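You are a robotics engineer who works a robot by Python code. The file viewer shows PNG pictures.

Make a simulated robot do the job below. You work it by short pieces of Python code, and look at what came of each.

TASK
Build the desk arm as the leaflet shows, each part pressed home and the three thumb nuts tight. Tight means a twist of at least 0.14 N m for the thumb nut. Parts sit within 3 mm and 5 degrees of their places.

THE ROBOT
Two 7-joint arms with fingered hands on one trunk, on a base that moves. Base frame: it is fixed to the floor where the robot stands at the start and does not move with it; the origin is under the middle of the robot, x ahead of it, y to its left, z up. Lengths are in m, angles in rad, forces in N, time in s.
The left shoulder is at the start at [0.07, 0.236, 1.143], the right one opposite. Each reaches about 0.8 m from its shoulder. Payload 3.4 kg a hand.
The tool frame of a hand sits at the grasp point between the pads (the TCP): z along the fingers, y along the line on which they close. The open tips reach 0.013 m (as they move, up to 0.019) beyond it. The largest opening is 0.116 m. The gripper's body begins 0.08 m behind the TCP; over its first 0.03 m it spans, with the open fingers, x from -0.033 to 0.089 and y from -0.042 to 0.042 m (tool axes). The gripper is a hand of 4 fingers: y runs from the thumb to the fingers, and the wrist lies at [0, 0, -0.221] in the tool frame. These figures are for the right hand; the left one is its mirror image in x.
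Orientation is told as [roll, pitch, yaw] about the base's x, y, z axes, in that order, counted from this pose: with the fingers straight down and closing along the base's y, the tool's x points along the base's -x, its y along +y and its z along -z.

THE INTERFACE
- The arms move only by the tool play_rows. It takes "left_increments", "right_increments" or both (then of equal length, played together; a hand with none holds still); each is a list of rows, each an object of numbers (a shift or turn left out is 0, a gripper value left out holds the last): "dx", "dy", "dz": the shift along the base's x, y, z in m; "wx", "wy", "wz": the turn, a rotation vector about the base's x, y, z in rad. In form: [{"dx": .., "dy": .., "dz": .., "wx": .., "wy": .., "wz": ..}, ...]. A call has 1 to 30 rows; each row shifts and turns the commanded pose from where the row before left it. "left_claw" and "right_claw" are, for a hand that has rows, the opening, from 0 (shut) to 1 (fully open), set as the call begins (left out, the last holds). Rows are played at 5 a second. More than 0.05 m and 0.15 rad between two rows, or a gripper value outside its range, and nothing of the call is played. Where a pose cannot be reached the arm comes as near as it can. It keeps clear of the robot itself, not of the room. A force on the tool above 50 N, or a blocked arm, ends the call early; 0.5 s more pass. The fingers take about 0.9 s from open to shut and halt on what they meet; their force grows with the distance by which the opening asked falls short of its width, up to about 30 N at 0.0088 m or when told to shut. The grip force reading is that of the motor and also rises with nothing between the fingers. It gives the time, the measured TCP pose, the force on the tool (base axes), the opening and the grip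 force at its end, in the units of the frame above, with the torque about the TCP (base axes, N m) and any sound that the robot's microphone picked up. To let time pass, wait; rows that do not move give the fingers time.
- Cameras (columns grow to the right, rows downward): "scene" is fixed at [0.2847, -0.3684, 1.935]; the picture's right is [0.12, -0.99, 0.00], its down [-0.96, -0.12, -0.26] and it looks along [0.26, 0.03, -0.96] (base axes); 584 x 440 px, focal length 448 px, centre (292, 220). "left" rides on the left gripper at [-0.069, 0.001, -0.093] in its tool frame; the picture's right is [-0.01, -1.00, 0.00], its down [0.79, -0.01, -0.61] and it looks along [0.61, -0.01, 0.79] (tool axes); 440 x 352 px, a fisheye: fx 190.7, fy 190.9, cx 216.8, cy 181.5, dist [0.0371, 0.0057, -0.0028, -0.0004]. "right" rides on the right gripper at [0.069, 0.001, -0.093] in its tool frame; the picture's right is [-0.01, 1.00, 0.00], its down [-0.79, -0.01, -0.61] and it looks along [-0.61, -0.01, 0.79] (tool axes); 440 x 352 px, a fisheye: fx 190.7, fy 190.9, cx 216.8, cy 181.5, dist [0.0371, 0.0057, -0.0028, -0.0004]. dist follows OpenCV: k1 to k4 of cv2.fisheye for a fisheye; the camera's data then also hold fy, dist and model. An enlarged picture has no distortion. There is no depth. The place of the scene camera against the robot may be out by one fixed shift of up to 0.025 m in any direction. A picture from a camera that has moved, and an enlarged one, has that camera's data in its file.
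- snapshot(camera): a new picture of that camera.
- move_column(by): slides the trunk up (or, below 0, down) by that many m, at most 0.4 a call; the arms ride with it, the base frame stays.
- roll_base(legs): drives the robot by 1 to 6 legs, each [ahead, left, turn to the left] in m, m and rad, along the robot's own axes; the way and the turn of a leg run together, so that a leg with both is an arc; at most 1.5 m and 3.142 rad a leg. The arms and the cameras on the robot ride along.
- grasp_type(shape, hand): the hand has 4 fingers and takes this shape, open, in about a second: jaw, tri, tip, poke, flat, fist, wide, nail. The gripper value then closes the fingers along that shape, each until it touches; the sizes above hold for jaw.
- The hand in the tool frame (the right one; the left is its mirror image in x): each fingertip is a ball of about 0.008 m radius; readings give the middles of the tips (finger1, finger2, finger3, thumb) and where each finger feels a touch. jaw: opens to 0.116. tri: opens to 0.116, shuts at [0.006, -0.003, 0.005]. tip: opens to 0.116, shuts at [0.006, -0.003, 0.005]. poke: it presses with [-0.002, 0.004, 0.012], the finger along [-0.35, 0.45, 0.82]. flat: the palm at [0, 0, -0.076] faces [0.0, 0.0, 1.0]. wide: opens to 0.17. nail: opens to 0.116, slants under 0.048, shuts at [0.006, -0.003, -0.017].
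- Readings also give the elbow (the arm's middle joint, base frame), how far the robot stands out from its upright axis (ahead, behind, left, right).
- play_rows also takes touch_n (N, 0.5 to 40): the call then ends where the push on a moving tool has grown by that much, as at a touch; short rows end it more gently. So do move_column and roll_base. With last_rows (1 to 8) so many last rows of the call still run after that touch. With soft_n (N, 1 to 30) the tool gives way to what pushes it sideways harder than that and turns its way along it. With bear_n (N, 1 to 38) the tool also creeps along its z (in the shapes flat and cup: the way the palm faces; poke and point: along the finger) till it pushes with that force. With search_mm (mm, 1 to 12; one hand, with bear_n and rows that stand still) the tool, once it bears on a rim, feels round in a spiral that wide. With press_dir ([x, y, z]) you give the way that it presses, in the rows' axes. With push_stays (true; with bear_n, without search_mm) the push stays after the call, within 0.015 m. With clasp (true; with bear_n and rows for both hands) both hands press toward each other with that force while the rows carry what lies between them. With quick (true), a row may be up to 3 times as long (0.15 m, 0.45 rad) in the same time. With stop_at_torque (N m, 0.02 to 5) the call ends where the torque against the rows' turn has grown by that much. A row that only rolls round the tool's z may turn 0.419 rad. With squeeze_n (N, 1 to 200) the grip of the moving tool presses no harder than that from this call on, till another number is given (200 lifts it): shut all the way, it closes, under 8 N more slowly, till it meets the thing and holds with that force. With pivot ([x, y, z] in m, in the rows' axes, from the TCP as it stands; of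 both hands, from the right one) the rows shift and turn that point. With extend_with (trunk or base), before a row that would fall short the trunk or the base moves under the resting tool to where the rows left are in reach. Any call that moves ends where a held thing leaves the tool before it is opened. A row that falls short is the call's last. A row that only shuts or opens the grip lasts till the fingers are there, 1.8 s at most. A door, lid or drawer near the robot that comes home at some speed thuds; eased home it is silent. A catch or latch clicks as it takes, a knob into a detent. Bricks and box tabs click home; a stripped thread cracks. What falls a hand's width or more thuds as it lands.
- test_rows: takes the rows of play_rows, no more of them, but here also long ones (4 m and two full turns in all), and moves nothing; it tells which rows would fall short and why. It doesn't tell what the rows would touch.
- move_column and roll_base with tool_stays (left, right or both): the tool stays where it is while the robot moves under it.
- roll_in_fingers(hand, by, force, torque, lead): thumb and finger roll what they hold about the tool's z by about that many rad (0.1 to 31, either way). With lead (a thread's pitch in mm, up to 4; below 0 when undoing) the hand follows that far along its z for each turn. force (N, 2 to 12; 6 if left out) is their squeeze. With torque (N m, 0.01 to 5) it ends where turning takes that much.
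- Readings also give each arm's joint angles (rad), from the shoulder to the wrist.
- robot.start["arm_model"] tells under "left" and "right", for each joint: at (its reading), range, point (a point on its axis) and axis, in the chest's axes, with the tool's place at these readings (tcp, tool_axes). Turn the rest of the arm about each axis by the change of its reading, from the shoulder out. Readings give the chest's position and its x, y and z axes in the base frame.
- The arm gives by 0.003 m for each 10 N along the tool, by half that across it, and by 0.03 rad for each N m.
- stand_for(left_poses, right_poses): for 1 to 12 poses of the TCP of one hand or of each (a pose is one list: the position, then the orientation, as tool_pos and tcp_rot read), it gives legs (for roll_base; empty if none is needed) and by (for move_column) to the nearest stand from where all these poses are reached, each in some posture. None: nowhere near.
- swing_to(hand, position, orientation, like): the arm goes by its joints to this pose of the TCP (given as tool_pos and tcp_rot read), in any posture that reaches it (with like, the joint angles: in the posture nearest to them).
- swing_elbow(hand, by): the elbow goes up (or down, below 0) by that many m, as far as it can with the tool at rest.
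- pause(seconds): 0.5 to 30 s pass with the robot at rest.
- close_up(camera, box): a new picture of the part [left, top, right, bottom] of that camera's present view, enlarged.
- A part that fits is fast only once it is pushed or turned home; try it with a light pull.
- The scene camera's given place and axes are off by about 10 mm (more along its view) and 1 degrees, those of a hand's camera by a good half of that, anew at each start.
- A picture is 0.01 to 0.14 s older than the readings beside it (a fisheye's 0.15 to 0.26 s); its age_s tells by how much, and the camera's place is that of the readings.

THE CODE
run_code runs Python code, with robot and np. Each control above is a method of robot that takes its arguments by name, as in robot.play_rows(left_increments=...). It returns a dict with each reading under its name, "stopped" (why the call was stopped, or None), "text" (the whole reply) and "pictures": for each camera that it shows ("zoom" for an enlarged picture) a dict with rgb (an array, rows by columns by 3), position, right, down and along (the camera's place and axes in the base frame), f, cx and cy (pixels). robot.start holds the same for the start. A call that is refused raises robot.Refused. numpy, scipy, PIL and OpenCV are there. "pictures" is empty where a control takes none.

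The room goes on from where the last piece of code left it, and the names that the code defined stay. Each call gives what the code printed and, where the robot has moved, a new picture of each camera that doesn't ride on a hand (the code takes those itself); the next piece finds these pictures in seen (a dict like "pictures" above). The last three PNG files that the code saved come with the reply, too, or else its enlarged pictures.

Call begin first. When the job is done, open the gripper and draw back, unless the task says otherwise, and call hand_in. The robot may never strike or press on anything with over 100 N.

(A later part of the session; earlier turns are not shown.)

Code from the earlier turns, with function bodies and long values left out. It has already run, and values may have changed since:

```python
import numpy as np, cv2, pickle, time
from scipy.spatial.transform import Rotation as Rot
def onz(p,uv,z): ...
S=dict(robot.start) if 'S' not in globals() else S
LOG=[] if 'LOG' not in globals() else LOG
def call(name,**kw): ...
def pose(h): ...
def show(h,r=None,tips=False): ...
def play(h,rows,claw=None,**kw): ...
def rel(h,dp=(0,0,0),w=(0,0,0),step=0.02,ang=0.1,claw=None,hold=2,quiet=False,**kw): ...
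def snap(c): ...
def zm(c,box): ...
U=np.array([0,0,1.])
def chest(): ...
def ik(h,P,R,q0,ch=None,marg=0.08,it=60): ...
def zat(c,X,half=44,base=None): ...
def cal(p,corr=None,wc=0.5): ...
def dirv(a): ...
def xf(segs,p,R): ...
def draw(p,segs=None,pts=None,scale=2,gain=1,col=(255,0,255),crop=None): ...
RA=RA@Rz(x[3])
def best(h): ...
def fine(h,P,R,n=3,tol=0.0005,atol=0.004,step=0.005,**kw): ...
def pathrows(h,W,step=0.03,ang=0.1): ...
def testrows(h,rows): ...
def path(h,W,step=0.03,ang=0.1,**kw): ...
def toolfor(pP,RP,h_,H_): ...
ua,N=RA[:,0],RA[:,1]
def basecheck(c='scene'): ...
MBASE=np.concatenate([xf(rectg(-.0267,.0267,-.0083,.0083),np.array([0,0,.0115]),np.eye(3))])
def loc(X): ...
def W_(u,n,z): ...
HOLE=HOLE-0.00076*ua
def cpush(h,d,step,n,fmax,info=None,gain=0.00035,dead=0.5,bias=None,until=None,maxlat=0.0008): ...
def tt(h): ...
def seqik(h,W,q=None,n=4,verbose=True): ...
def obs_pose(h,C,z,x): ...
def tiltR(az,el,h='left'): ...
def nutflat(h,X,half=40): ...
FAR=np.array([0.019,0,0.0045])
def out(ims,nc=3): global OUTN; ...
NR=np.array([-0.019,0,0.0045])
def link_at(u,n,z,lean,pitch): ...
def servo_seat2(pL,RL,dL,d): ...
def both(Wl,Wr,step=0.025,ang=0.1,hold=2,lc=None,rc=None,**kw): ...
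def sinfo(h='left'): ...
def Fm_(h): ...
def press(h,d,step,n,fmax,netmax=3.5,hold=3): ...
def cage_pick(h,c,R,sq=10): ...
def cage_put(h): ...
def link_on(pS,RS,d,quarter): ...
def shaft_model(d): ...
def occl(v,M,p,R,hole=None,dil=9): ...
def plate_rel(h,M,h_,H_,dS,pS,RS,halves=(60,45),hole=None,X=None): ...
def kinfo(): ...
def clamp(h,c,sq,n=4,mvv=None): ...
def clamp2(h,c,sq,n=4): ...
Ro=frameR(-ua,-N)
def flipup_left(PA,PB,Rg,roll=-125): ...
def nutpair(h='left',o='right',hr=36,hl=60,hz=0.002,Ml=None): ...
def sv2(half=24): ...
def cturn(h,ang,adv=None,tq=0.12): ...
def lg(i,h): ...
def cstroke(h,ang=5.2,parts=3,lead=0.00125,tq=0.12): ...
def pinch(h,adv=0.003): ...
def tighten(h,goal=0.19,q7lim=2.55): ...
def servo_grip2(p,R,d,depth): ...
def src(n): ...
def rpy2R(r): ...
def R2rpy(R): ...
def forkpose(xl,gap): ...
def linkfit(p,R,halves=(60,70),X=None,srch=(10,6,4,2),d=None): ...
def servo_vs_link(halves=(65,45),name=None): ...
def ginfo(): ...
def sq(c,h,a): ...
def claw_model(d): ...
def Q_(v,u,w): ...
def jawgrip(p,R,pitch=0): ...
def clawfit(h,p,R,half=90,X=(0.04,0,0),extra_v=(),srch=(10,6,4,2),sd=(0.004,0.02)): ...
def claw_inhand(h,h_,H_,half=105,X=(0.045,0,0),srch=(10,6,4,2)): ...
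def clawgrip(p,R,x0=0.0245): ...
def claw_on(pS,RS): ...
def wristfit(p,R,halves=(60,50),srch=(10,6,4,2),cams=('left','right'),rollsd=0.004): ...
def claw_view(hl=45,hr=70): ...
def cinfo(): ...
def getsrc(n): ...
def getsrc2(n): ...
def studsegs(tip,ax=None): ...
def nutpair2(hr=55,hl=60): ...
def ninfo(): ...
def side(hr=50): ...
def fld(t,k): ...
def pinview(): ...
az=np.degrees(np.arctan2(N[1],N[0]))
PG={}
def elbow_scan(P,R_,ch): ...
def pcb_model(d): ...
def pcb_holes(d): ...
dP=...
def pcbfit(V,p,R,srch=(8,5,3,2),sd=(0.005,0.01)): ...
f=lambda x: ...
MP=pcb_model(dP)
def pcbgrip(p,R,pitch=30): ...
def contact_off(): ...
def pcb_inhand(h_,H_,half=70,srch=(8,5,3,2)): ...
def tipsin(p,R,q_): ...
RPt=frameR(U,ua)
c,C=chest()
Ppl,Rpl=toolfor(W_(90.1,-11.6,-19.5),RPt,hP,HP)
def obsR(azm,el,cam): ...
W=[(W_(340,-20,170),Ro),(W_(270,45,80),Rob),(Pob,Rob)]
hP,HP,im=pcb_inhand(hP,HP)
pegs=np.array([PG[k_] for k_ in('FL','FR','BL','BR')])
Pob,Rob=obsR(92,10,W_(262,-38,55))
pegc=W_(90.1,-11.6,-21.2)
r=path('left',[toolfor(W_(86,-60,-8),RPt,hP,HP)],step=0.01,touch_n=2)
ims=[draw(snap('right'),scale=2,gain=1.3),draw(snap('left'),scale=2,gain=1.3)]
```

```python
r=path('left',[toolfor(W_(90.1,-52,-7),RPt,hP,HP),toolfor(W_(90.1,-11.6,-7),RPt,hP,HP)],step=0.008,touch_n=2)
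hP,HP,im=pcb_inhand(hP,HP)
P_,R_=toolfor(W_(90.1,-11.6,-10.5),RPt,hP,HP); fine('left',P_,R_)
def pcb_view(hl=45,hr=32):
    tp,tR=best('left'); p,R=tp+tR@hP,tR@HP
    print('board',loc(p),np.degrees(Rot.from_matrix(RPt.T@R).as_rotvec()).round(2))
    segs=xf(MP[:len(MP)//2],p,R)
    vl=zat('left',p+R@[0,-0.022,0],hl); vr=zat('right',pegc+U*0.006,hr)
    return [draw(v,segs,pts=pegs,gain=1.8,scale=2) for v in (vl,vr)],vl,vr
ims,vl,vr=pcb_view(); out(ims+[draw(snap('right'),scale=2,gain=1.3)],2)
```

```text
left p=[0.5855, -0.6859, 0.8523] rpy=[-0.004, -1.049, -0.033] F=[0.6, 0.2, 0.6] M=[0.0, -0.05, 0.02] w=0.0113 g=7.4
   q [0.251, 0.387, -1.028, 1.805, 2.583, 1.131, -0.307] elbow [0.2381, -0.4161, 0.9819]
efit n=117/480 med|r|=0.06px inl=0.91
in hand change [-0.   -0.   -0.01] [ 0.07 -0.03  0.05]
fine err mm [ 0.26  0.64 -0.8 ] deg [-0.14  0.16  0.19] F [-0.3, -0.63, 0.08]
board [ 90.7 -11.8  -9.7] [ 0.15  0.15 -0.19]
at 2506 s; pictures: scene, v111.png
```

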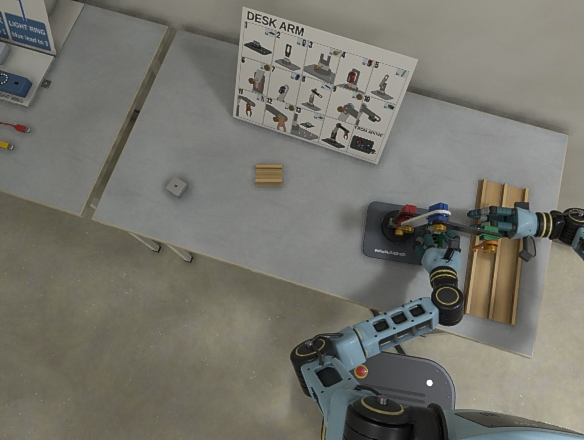

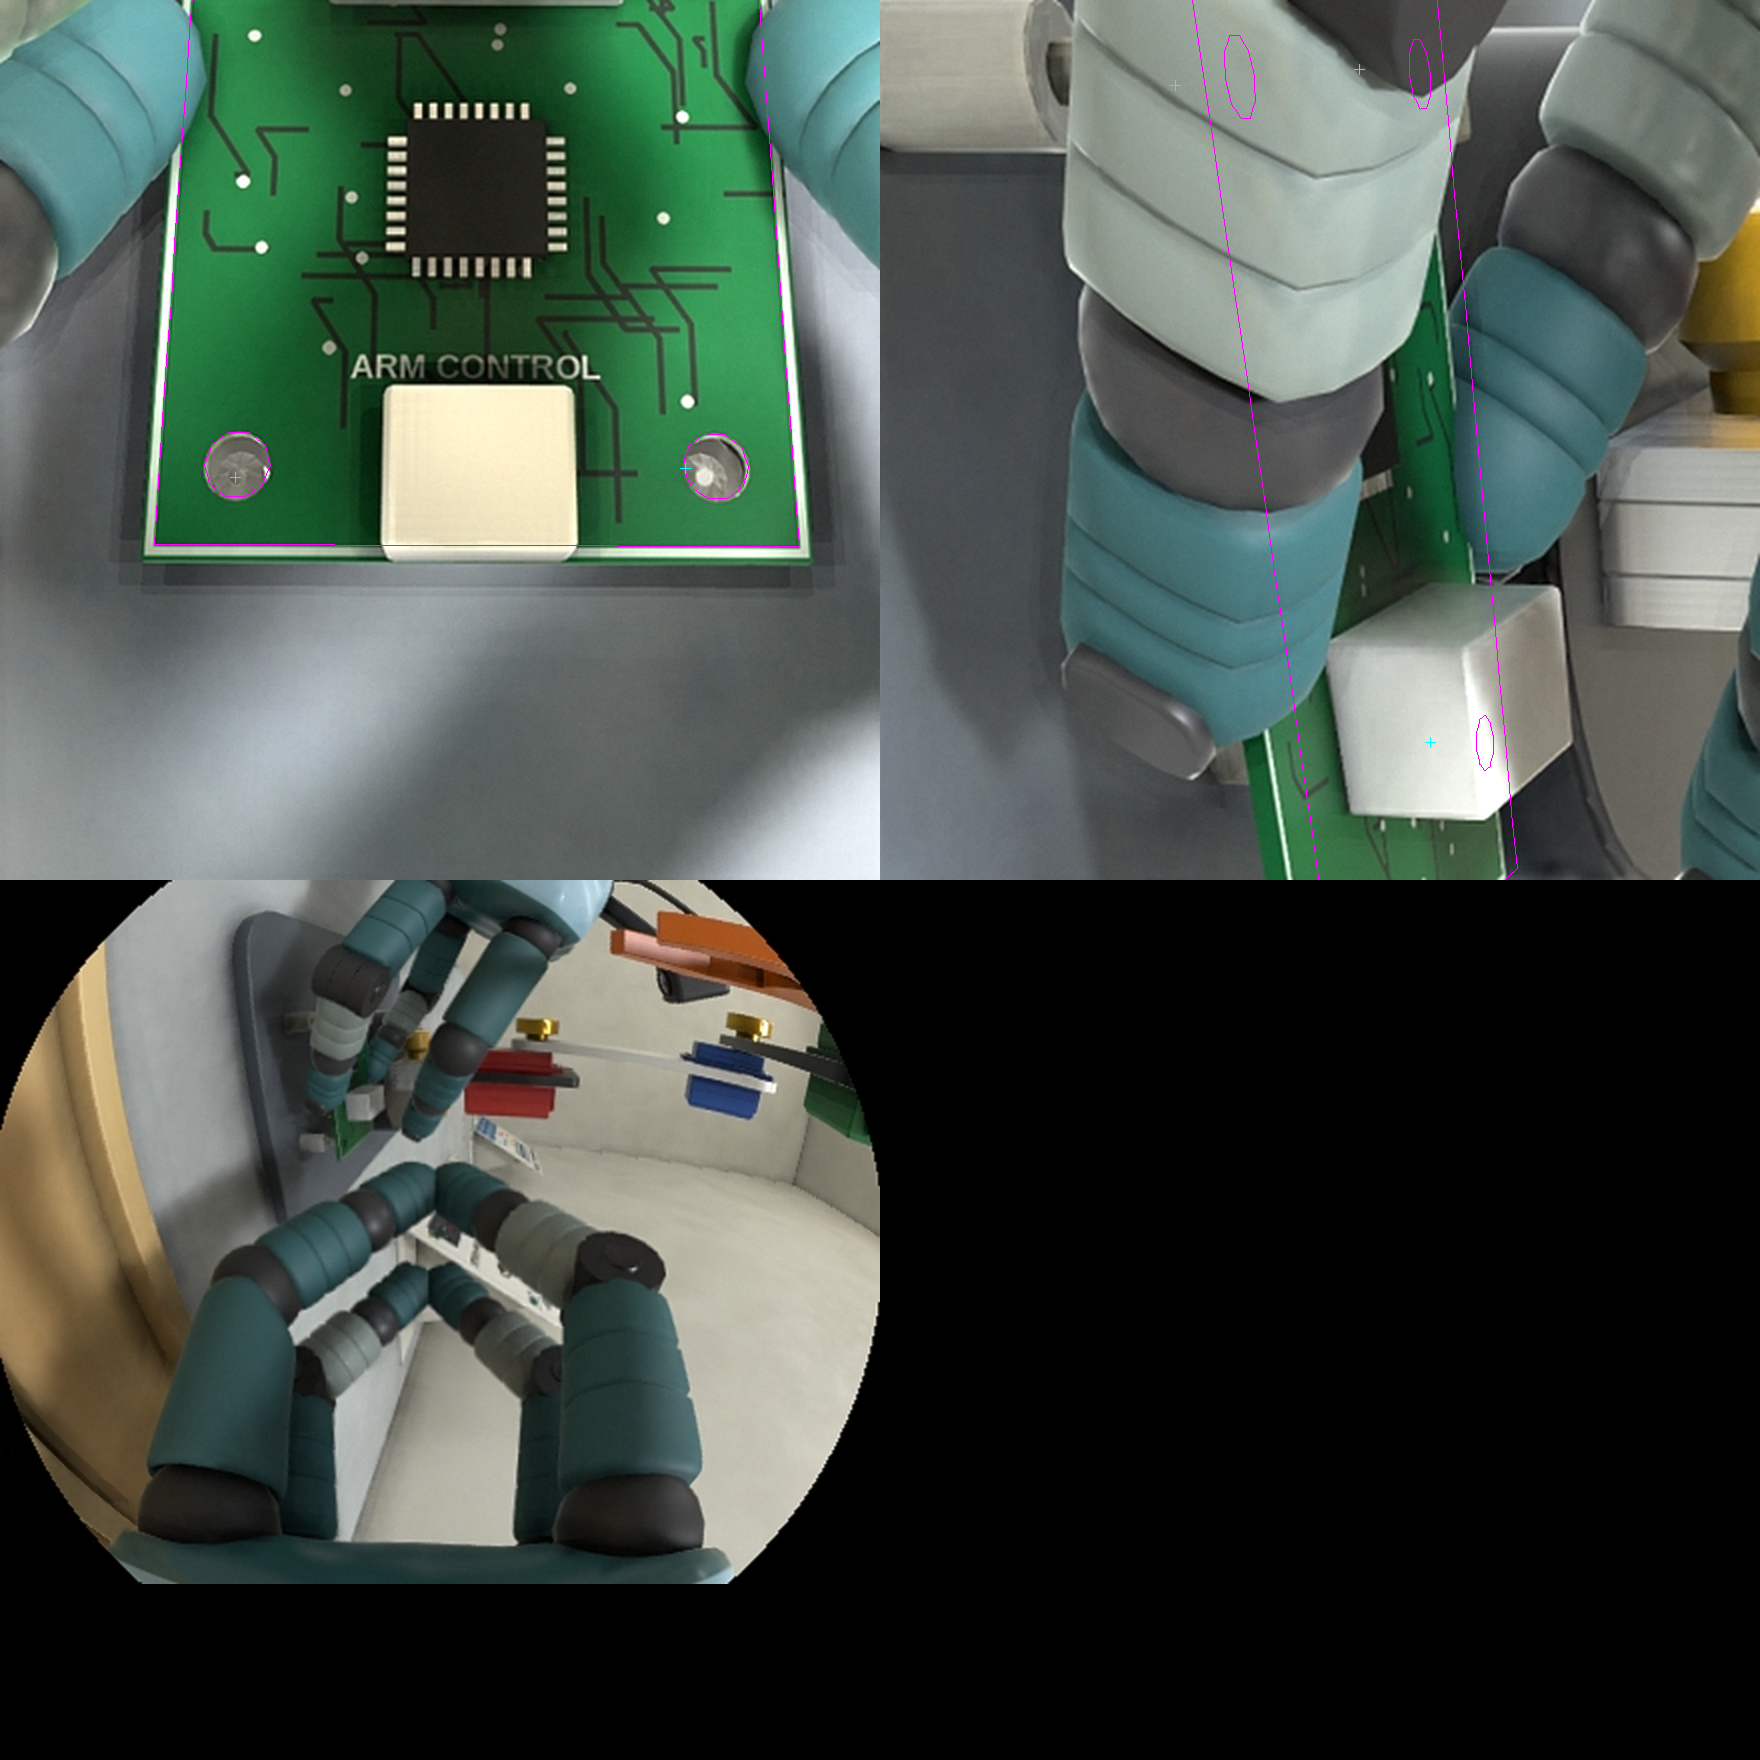

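```python
rel('left',-ua*0.0004-N*0.00035-U*0.001,hold=3,quiet=True)
def binfo():
    tp,tR=best('left'); return loc(tp+tR@hP)
cpush('left',-U,0.001,12,1.3,info=binfo)
hP,HP,im=pcb_inhand(hP,HP); print(tt('left'))
ims,vl,vr=pcb_view(45,42); out(ims,2)
```

```text
0 [ 90.6 -12.5 -12.5] F [ 0.1 -0.1  0.1] M [-0.02 -0.01 -0.01]
   1 [ 91.2 -12.8 -13. ] F [ 0.1 -0.3 -0.2] M [-0.    0.01 -0.02]
   2 [ 89.4 -11.9 -13.1] F [-0.   0.  -0.2] M [0.02 0.01 0.02]
   3 [ 90.7 -13.  -14.4] F [-0.3  0.3 -0.1] M [0.03 0.02 0.  ]
   4 [ 90.7 -12.7 -15.9] F [-0.3 -0.  -0.1] M [0.03 0.01 0.  ]
   5 [ 91.8 -12.5 -16.8] F [-0.5  0.4 -0.1] M [0.   0.   0.02]
   6 [ 90.2 -12.6 -17. ] F [ 0.2  0.2 -0. ] M [ 0.   -0.02  0.01]
   7 [ 90.8 -12.6 -17.2] F [-0.1  0.4 -0.3] M [0.01 0.02 0.  ]
   8 [ 90.  -12.4 -19.1] F [0.5 0.4 0.7] M [-0.01 -0.    0.01]
   9 [ 89.9 -12.8 -19.1] F [-0.4  0.3  3.3] M [ 0.02 -0.01 -0.02] heard: snap
efit n=114/480 med|r|=0.07px inl=0.90
in hand change [-0.05  0.2   1.46] [-0.45 -0.18 -0.07]
w=0.0113 g=7.5 F=[0.34, 0.36, 3.3] tips=[[-19.8, 4.5, 4.8], [19.0, 28.1, 5.2], [18.4, -27.3, 4.2], [-19.5, -5.9, 3.8]] touch=[None, [0.0187, 0.0223, 0.0049], [0.0175, -0.0221, 0.0038], None]
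board [ 89.8 -12.7 -17.6] [-0.24 -0.03 -0.28]
at 2520 s; pictures: scene, v112.png
```

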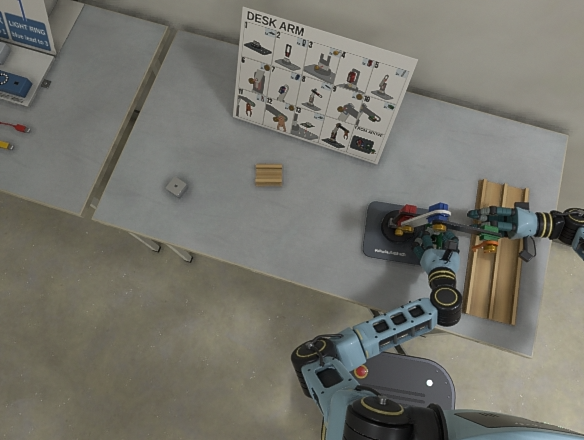

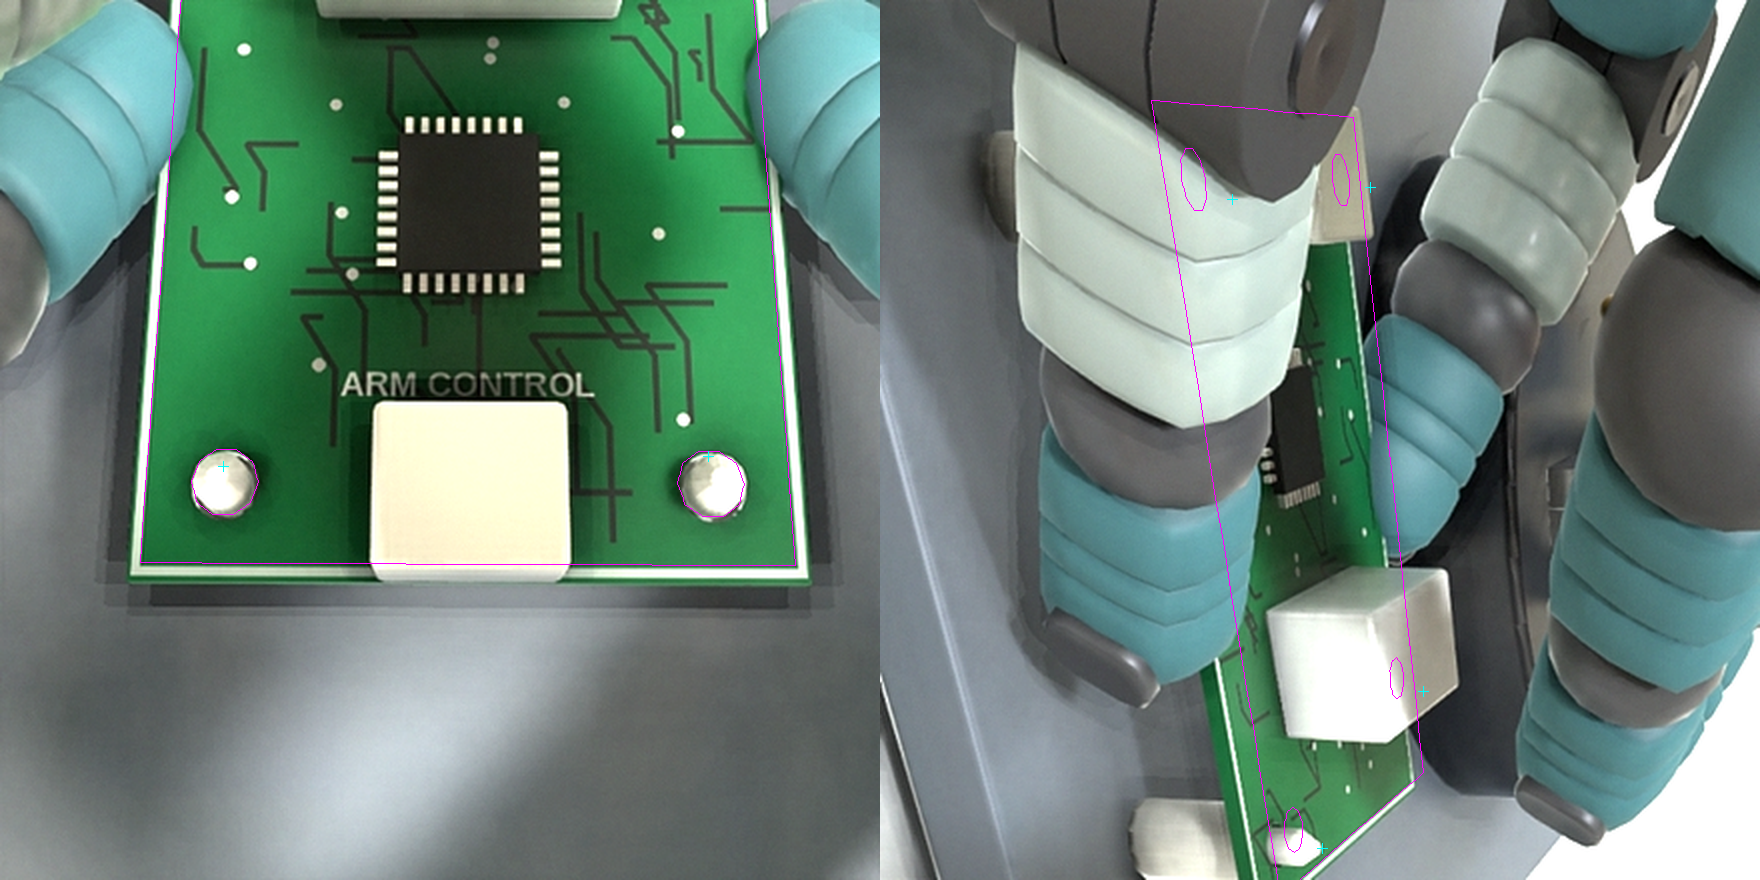

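```python
r=play('left',[{}]*6,0.41); print(tt('left'))
rel('left',U*0.014,step=0.003,quiet=True,touch_n=3)
r=play('left',[{}]*4,0.3)
rel('left',-N*0.095,step=0.01,touch_n=3)
out([draw(zat('right',pegc+U*0.004,48),gain=1.5,scale=2),draw(zat('left',pegc,45),gain=1.5,scale=2)],2); basecheck()
```

```text
w=0.0472 g=0.1 F=[0.22, -0.02, 0.8] tips=[[-19.1, 32.9, 5.0], [18.9, 31.9, 4.7], [18.7, -31.9, 4.2], [-19.5, -31.9, 5.3]] touch=None
left p=[0.4894, -0.6812, 0.8526] rpy=[0.014, -1.053, -0.053] F=[0.2, -0.08, 0.44] M=[-0.02, -0.01, 0.0] w=0.0357 g=0.0
base shift [array([-1. , -0.1]), array([-0.9, -0.1]), array([-0.8, -0.1])]
at 2531 s; pictures: scene, v113.png
```

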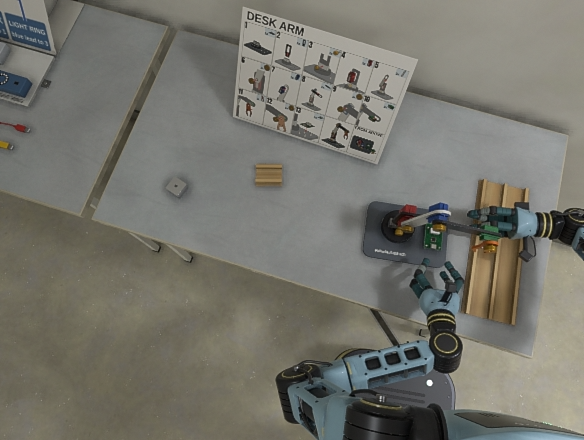

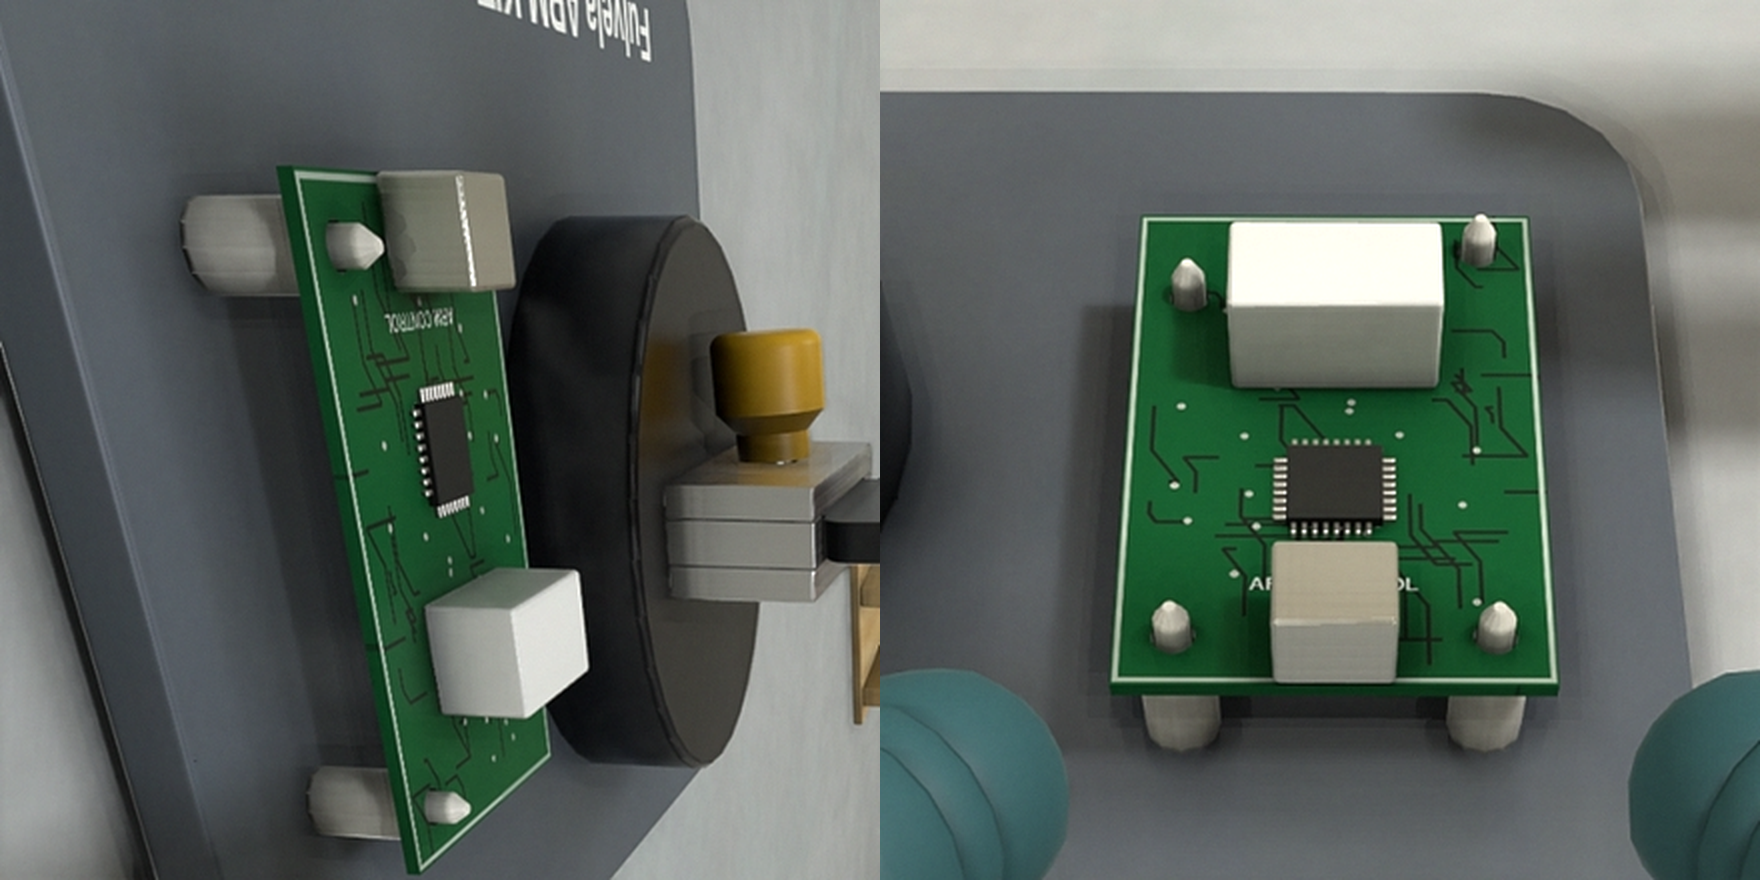

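```python
ims=[draw(zm('scene',b),gain=1.3,scale=1.5) for b in ([236,30,280,63],[268,36,316,72],[300,46,348,82],[330,56,378,92])]
out(ims,2)
```

```text
at 2531 s; pictures: v114.png
```

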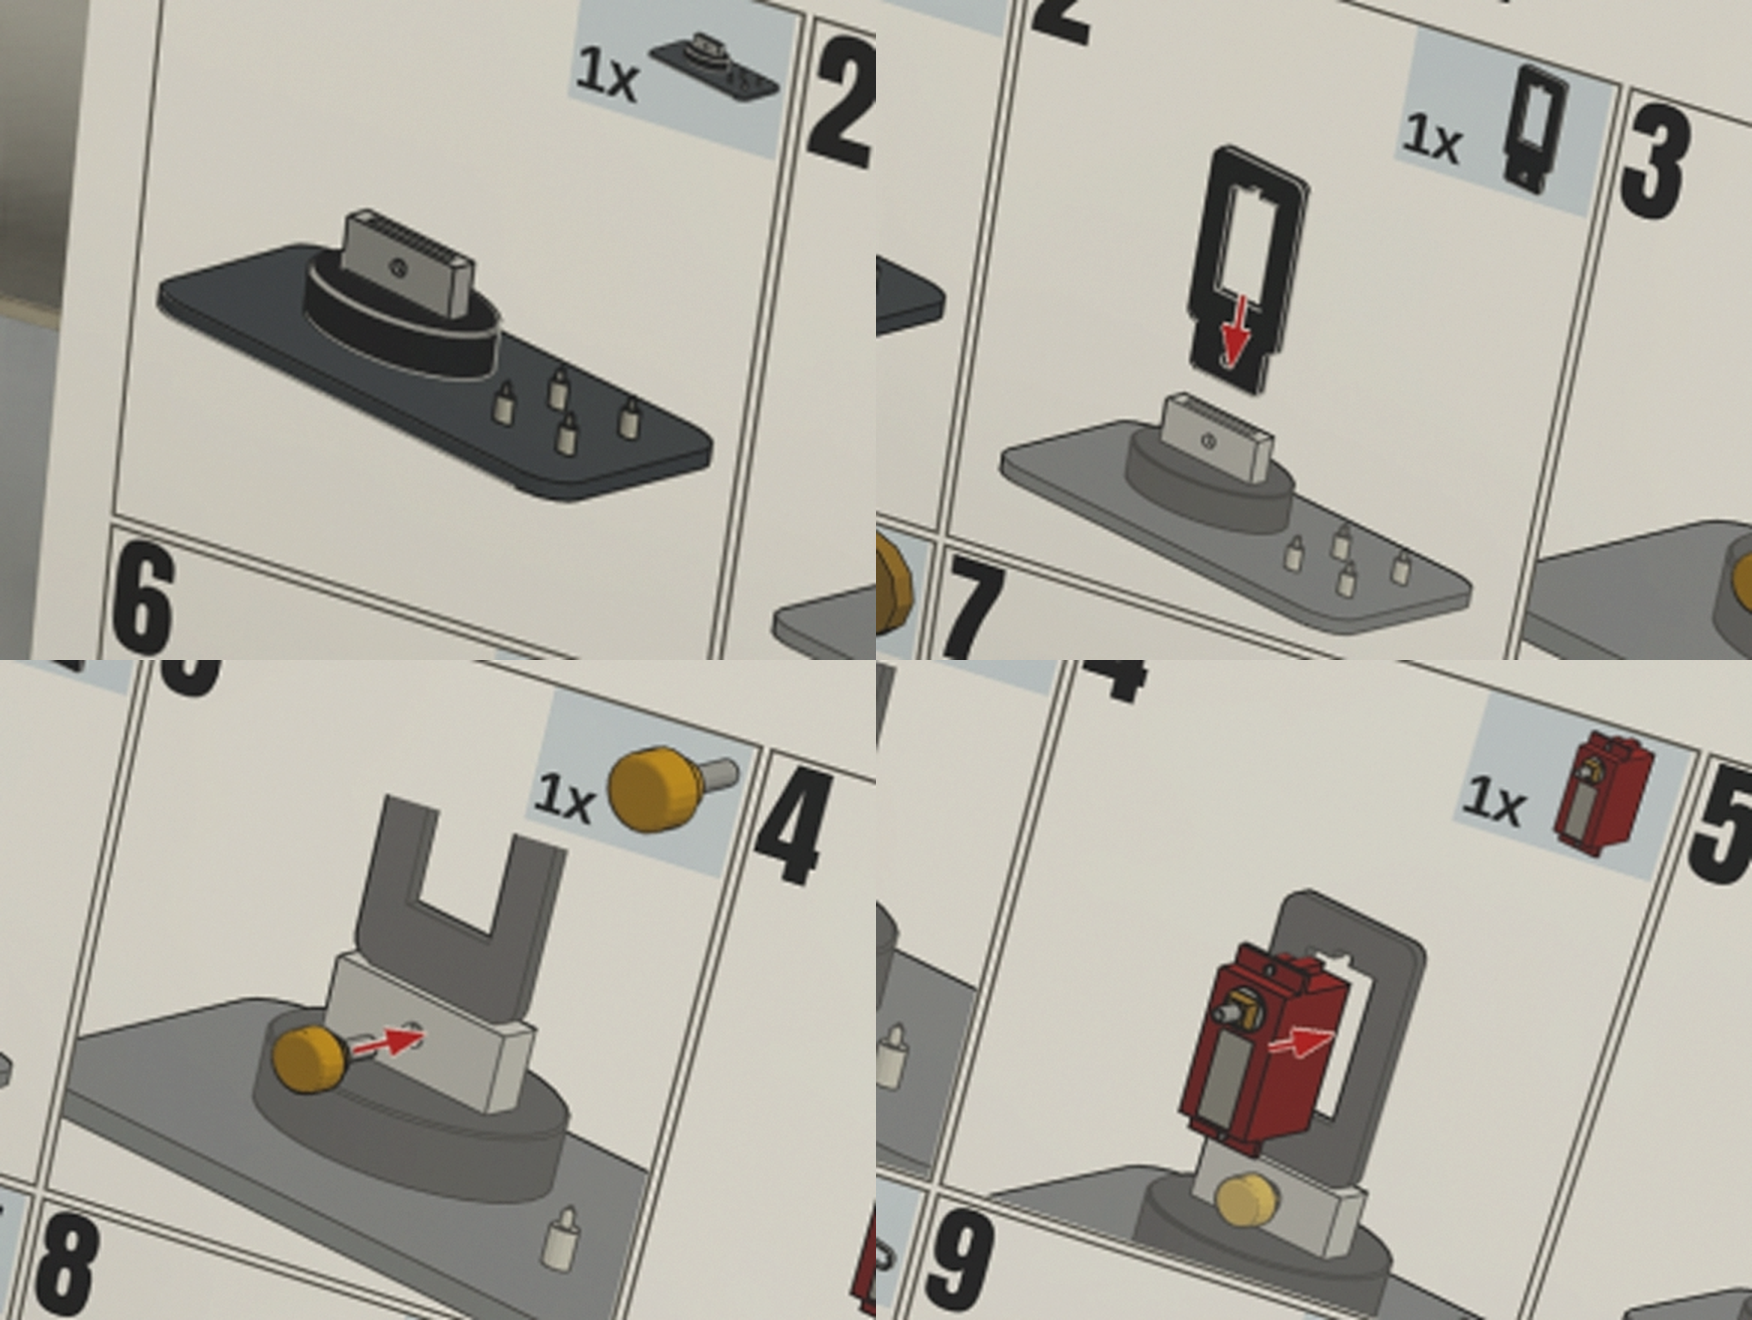

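```python
p0s=dict(robot.start['pictures']['scene']); p0s['cam']='scene'; p1s=snap('scene')
out([draw(p0s,scale=1.55,gain=1.15),draw(p1s,scale=1.55,gain=1.15)],1)
```

```text
at 2531 s; pictures: v115.png
```

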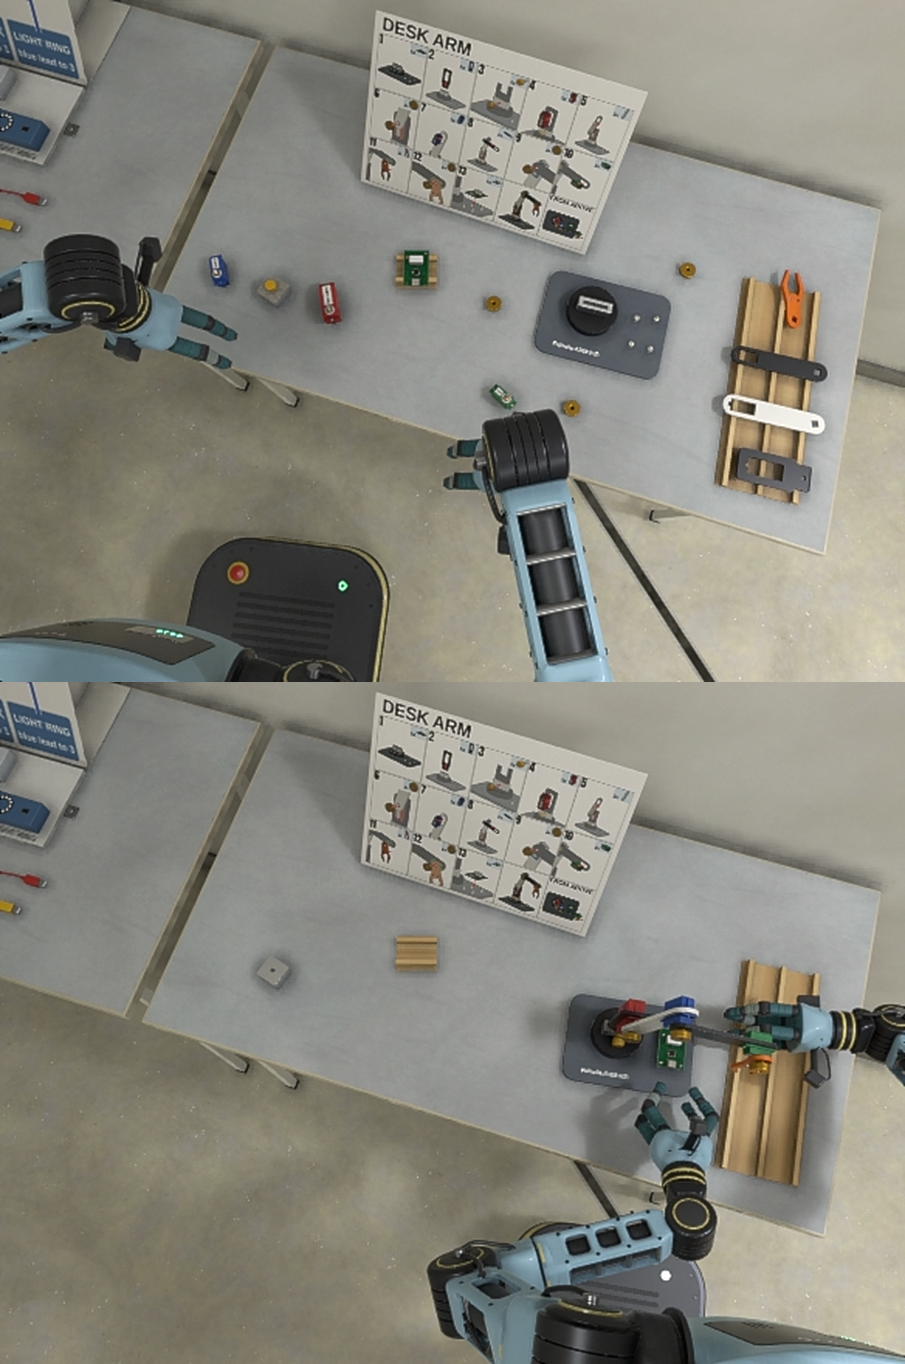

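```python
q0=cal(p0s); q1=cal(p1s)
def plate(q_,uvs): return np.array([onz(q_,((u+0.5)/1.55-0.5,(v+0.5)/1.55-0.5),0.8107) for u,v in uvs])
sock0=onz(q0,((596+0.5)/1.55-0.5,(305+0.5)/1.55-0.5),0.854); print('socket at start',sock0,'now',HOLE,'diff local',(RA.T@(sock0-HOLE)*1000).round(0))
t0=plate(q0,[(553,343),(599,355)]); t1=plate(q1,[(581,1070-682),(629,1077-682)])
print('lettering',t0,t1,[np.degrees(np.arctan2(*(t[1]-t[0])[[1,0]])) for t in (t0,t1)],(RA.T@(t0.mean(0)-t1.mean(0))*1000).round(0))
print('plate now (local)',[loc(X) for X in plate(q1,[(567,995-682),(561,1082-682),(692,1095-682)])])
print(MBASE.shape if hasattr(MBASE,'shape') else MBASE, (MBASE.reshape(-1,3).min(0)*1000).round(0),(MBASE.reshape(-1,3).max(0)*1000).round(0))
for i,(nm,kw,t) in enumerate(LOG[:75]):
    if t and fld(t,'time') and 70<float(fld(t,'time'))<115: print(i,nm,fld(t,'time'),fld(t,'left_tool_pos'),fld(t,'right_tool_pos'),fld(t,'right_wrist_force'),fld(t,'left_wrist_force'),t.split('\n')[0][:60])
```

```text
socket at start [ 0.6593 -0.5493  0.854 ] now [ 0.5948 -0.5956  0.8423] diff local [-49.  62.  12.]
lettering [[ 0.5998 -0.4901  0.8107]
 [ 0.5881 -0.5674  0.8107]] [[ 0.5292 -0.5415  0.8107]
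 [ 0.5266 -0.62    0.8107]] [np.float64(-98.62101666381095), np.float64(-91.85932446552506)] [-55.  64.   0.]
plate now (local) [array([-88.8,  56. , -31.6]), array([-80.9, -93. , -31.6]), array([131. , -80.2, -31.6])]
(4, 2, 3) [-27.  -8.  12.] [27.  8. 12.]
3 play_rows 71.3 [0.4885, -0.1959, 1.0779] [0.3332, -0.9254, 1.0792] [0.3, -0.2, 0.5] [-0.1, -0.1, -0.9] time: 71.3
4 pause 71.8 [0.4886, -0.1937, 1.0774] [0.3331, -0.9254, 1.0793] [-0.7, -0.5, 0.4] [-0.6, -0.1, -0.3] time: 71.8
5 pause 72.3 [0.4886, -0.1937, 1.0774] [0.3331, -0.9253, 1.0792] [0.0, 0.5, 0.0] [-0.3, 0.5, 0.1] time: 72.3
6 pause 72.8 [0.4886, -0.1937, 1.0774] [0.3331, -0.9253, 1.0792] [0.4, 0.2, 0.2] [0.2, -0.3, 0.3] time: 72.8
7 play_rows 73.7 [0.4874, -0.1945, 1.0888] [0.3332, -0.9253, 1.0793] [-0.5, 0.3, 0.3] [0.0, -0.2, 0.9] time: 73.7
8 pause 74.2 [0.4874, -0.1946, 1.0888] [0.3331, -0.9253, 1.0792] [0.7, 0.4, 0.6] [-0.3, 0.3, -0.6] time: 74.2
9 play_rows 75.1 [0.4879, -0.196, 1.0789] [0.3331, -0.9254, 1.0792] [-0.6, 0.7, 0.0] [0.4, -0.3, -0.3] time: 75.1
10 pause 75.6 [0.4879, -0.1959, 1.079] [0.3331, -0.9253, 1.0792] [-1.1, -0.4, 0.0] [1.4, -0.2, 0.1] time: 75.6
11 play_rows 76.5 [0.4874, -0.1954, 1.0896] [0.3332, -0.9253, 1.0792] [-0.7, 0.4, -0.3] [0.0, 0.7, 0.5] time: 76.5
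12 pause 77.0 [0.4874, -0.1955, 1.0896] [0.3331, -0.9254, 1.0793] [-0.3, 0.2, 0.4] [0.5, 0.1, 0.2] time: 77.0
13 play_rows 77.9 [0.4875, -0.195, 1.079] [0.3331, -0.9254, 1.0792] [0.2, 0.2, -0.5] [0.3, 0.5, -0.1] time: 77.9
14 pause 78.4 [0.4876, -0.1949, 1.0791] [0.3331, -0.9253, 1.0792] [0.4, 0.0, 0.3] [0.0, -0.6, 0.6] time: 78.4
15 play_rows 79.3 [0.4876, -0.1944, 1.0885] [0.3332, -0.9253, 1.0792] [-0.3, -0.5, 0.3] [0.3, -0.3, 0.2] time: 79.3
16 pause 79.8 [0.4875, -0.1945, 1.0884] [0.3331, -0.9253, 1.0793] [0.0, 0.0, -0.6] [0.3, -0.4, 0.1] time: 79.8
17 play_rows 80.7 [0.4865, -0.1942, 1.0795] [0.3331, -0.9254, 1.0792] [0.0, 0.4, 0.1] [0.0, -0.1, -0.3] time: 80.7
18 pause 81.2 [0.4866, -0.1942, 1.0796] [0.3331, -0.9253, 1.0792] [0.6, 0.6, -1.6] [-0.5, -0.3, -0.5] time: 81.2
19 play_rows 84.8 [0.4878, -0.1941, 1.079] [0.4804, -0.6273, 1.0278] [-0.3, -0.1, 0.3] [-0.1, 0.0, -0.3] time: 84.8
20 play_rows 86.1 [0.488, -0.1941, 1.0789] [0.4805, -0.6258, 1.0238] [-0.4, -0.1, 0.1] [-0.1, -0.3, 0.0] time: 86.1
21 pause 86.7 [0.488, -0.1941, 1.0789] [0.4805, -0.6258, 1.0239] [0.0, -0.3, -0.2] [0.2, -0.7, -0.6] time: 86.7
22 play_rows 88.7 [0.4882, -0.1946, 1.0789] [0.4192, -0.8004, 1.0587] [-0.2, 0.2, 0.0] [0.2, 0.2, -0.1] time: 88.7
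23 swing_to 93.5 [0.4865, -0.195, 1.079] [0.4195, -0.8005, 1.0307] [-0.2, 0.5, 0.6] [0.8, 0.2, -0.5] time: 93.5
24 play_rows 96.6 [0.4866, -0.195, 1.0792] [0.6157, -0.5234, 0.9446] [0.4, -0.2, 0.6] [0.8, 1.3, -0.9] time: 96.6
25 pause 97.2 [0.4876, -0.1935, 1.078] [0.6159, -0.5229, 0.9445] [0.5, 0.0, 0.5] [0.0, 0.5, 0.4] time: 97.2
26 play_rows 99.6 [0.4876, -0.1933, 1.078] [0.5615, -0.4772, 0.9012] [-0.5, 0.0, -0.4] [0.0, 0.1, 0.7] time: 99.6
27 pause 100.2 [0.4876, -0.1933, 1.078] [0.5614, -0.4774, 0.9015] [0.4, -0.2, 0.9] [-0.3, -0.3, -0.9] time: 100.2
28 play_rows 102.2 [0.4875, -0.1935, 1.0781] [0.5549, -0.5348, 0.9097] [0.2, 0.1, 0.1] [-0.7, 0.2, 0.0] time: 102.2
29 pause 102.8 [0.4876, -0.1934, 1.078] [0.555, -0.5348, 0.9097] [0.0, -0.2, -0.6] [0.1, -0.3, 0.0] time: 102.8
30 play_rows 104.4 [0.4876, -0.1933, 1.078] [0.6064, -0.5433, 0.9929] [1.1, 0.3, 0.2] [0.5, -0.4, -0.5] time: 104.4
31 pause 105.0 [0.4876, -0.1933, 1.078] [0.6063, -0.5425, 0.9918] [0.0, 0.2, -0.3] [-0.6, 0.0, 0.2] time: 105.0
32 play_rows 106.8 [0.4874, -0.1936, 1.0781] [0.4984, -0.5988, 0.9053] [0.0, -0.3, -0.6] [-0.5, 0.3, 0.7] time: 106.8
33 pause 107.4 [0.4875, -0.1934, 1.078] [0.4986, -0.5988, 0.9055] [-0.3, -1.1, -0.1] [-0.1, -0.2, -0.5] time: 107.4
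34 play_rows 110.9 [0.4876, -0.1932, 1.0779] [0.6222, -0.5583, 0.9095] [-0.9, 0.8, 0.1] [-0.2, -0.1, -0.9] time: 110.9
35 pause 111.5 [0.4876, -0.1933, 1.078] [0.6221, -0.5583, 0.9092] [-0.6, 0.0, 0.0] [-0.5, 0.0, 0.6] time: 111.5
at 2531 s; pictures: none, as the robot has not moved
```

```python
for n_ in ['S','go','path','cpush','push','tiltR','loc','W_','locbase','basecheck','pinview','snap','zat','out','seqik']:
    try:
        print('-----',n_); print(src(n_))
    except Exception as e:
        print(n_,'ERR',e)
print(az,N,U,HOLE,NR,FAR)
r=robot.snapshot(camera='scene')
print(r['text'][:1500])
from PIL import Image
Image.fromarray(r['pictures']['scene']['rgb']).resize((1168,880)).save('scene_now.png')
```

```text
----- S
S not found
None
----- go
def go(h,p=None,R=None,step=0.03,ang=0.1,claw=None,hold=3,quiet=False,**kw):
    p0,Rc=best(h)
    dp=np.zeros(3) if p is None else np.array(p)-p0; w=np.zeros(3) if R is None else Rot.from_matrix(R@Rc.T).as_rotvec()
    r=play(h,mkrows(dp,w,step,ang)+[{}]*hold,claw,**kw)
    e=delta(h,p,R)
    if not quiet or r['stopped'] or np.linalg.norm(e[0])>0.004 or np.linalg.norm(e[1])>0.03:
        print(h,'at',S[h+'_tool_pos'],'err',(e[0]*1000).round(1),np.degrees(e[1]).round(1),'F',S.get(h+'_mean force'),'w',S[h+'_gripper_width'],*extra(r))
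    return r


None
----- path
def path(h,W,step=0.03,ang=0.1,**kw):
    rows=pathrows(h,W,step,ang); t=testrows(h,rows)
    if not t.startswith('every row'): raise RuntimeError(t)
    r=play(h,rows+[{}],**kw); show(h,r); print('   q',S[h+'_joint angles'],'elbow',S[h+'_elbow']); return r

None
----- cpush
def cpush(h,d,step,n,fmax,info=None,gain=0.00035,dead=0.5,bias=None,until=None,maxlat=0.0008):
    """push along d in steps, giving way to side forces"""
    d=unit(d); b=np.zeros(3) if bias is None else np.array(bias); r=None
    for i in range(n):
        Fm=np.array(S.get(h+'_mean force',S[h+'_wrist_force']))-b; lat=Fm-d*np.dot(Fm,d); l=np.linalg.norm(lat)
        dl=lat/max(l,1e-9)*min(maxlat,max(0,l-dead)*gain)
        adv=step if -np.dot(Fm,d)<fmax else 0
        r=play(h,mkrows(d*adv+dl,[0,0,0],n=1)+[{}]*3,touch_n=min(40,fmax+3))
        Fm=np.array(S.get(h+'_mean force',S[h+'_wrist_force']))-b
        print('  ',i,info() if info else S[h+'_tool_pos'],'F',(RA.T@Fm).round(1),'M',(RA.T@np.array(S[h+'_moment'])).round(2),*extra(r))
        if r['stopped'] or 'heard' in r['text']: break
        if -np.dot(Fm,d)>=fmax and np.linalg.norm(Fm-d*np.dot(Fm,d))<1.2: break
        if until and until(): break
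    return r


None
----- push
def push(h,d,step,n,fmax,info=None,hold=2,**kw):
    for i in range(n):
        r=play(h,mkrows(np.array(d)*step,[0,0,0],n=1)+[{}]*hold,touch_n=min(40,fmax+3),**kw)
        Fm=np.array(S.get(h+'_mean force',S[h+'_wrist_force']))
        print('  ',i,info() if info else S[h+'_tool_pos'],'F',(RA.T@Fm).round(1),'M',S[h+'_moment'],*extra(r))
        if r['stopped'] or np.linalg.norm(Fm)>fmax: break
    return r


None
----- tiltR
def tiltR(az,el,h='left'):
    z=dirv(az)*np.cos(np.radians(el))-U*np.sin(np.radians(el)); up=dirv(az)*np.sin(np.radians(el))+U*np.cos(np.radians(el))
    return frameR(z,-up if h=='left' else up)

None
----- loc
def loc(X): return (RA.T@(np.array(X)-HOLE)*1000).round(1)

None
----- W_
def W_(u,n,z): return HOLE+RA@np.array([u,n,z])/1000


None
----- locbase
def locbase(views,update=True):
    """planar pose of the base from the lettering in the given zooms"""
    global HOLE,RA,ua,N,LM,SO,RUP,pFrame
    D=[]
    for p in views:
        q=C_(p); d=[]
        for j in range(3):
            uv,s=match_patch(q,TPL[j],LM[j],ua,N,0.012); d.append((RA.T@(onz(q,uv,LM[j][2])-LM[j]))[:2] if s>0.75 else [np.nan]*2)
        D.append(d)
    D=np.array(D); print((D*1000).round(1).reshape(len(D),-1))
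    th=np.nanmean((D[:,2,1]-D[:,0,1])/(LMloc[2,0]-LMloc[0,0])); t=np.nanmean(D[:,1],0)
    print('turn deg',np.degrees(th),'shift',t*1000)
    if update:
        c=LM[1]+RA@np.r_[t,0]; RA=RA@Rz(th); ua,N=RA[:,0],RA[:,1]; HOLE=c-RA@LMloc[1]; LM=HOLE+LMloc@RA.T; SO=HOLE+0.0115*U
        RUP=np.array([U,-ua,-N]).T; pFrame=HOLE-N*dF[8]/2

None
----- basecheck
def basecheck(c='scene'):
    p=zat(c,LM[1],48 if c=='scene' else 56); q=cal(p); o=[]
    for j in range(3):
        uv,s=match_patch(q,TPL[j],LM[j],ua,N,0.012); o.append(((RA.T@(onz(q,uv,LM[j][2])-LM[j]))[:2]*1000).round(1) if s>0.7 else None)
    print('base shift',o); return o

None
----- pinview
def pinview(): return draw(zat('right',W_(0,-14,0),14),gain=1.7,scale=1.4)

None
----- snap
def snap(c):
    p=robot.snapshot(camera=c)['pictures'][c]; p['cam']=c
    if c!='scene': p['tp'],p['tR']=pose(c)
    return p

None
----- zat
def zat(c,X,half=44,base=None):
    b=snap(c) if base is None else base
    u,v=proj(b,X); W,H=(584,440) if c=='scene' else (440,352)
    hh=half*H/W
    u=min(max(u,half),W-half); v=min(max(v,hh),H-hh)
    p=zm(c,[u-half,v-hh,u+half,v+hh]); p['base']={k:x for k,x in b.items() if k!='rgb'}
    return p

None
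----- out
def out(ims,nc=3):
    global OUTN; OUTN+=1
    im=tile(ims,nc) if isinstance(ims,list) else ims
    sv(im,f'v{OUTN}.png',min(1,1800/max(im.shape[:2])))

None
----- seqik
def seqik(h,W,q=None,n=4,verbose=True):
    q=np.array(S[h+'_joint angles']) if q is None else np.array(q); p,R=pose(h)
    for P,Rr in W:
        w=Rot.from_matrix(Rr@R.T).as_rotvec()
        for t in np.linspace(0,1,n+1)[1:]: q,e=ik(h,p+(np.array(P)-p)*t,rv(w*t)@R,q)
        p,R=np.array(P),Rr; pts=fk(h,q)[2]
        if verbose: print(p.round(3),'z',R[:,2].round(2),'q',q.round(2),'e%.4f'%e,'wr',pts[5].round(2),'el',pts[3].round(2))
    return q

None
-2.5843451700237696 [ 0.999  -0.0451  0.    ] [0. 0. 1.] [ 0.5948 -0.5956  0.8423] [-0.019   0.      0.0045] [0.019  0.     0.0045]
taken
at 2531 s; pictures: scene_now.png
```

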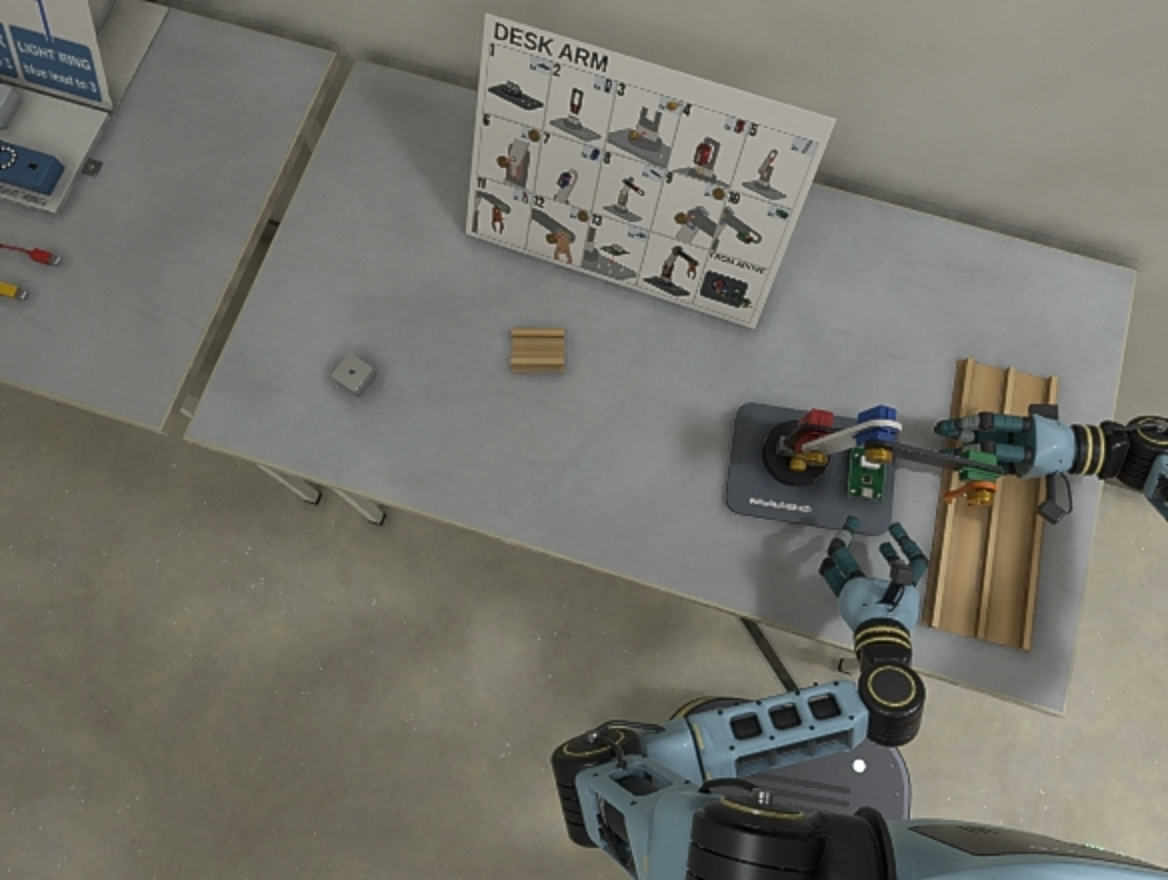

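```python
pObs,RObs=pose('right'); print('right now',loc(pObs))
path('right',[(W_(270,45,80),Rob)])
Rp=tiltR(az,10,'left')
def tcp_for(u,n,z,R=Rp): return W_(u,n,z)-R@FAR
print('left now',loc(pose('left')[0]))
Wl=[(tcp_for(70,-125,5),tiltR(az,20,'left')),(tcp_for(30,-110,-5),Rp),(tcp_for(30,-60,-19),Rp),(tcp_for(5,-12,-19),Rp)]
seqik('left',Wl)
print(testrows('left',pathrows('left',Wl,0.03,0.1)))
out([draw(snap('left'),gain=1.3,scale=2),draw(snap('right'),gain=1.3,scale=2)],2)
```

```text
right now [166.9  24.1  37.3]
right p=[0.63, -0.8681, 0.9216] rpy=[1.398, 0.005, 0.013] F=[0.2, -0.7, 0.3] M=[0.02, -0.02, -0.02] w=0.0 g=8.4
   q [1.1, 0.356, -1.71, 0.356, -0.049, 1.536, 1.051] elbow [0.3655, -1.0459, 1.1084]
left now [  90.6 -101.4   10.3]
[ 0.466 -0.66   0.867] z [ 0.94 -0.06 -0.34] q [-0.02  0.6  -1.18  2.07  2.11  1.21 -0.06] e0.0000 wr [ 0.26 -0.65  0.94] el [ 0.17 -0.36  0.99]
[ 0.482 -0.621  0.857] z [ 0.98 -0.07 -0.17] q [-0.02  0.69 -1.19  1.95  1.88  1.15  0.23] e0.0000 wr [ 0.26 -0.61  0.9 ] el [ 0.17 -0.34  1.  ]
[ 0.532 -0.623  0.843] z [ 0.98 -0.07 -0.17] q [ 0.08  0.63 -1.15  1.81  1.94  1.06  0.25] e0.0000 wr [ 0.31 -0.61  0.88] el [ 0.19 -0.35  1.  ]
[ 0.581 -0.6    0.843] z [ 0.98 -0.07 -0.17] q [ 0.17  0.64 -1.1   1.73  2.01  0.95  0.28] e0.0000 wr [ 0.36 -0.59  0.88] el [ 0.21 -0.35  1.  ]
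every row is in reach
left fingertips at the last pose, as now bent (base frame): [[0.59, -0.574, 0.861], [0.583, -0.575, 0.824], [0.581, -0.626, 0.824], [0.586, -0.625, 0.861]]
at 2533 s; pictures: scene, v116.png
```

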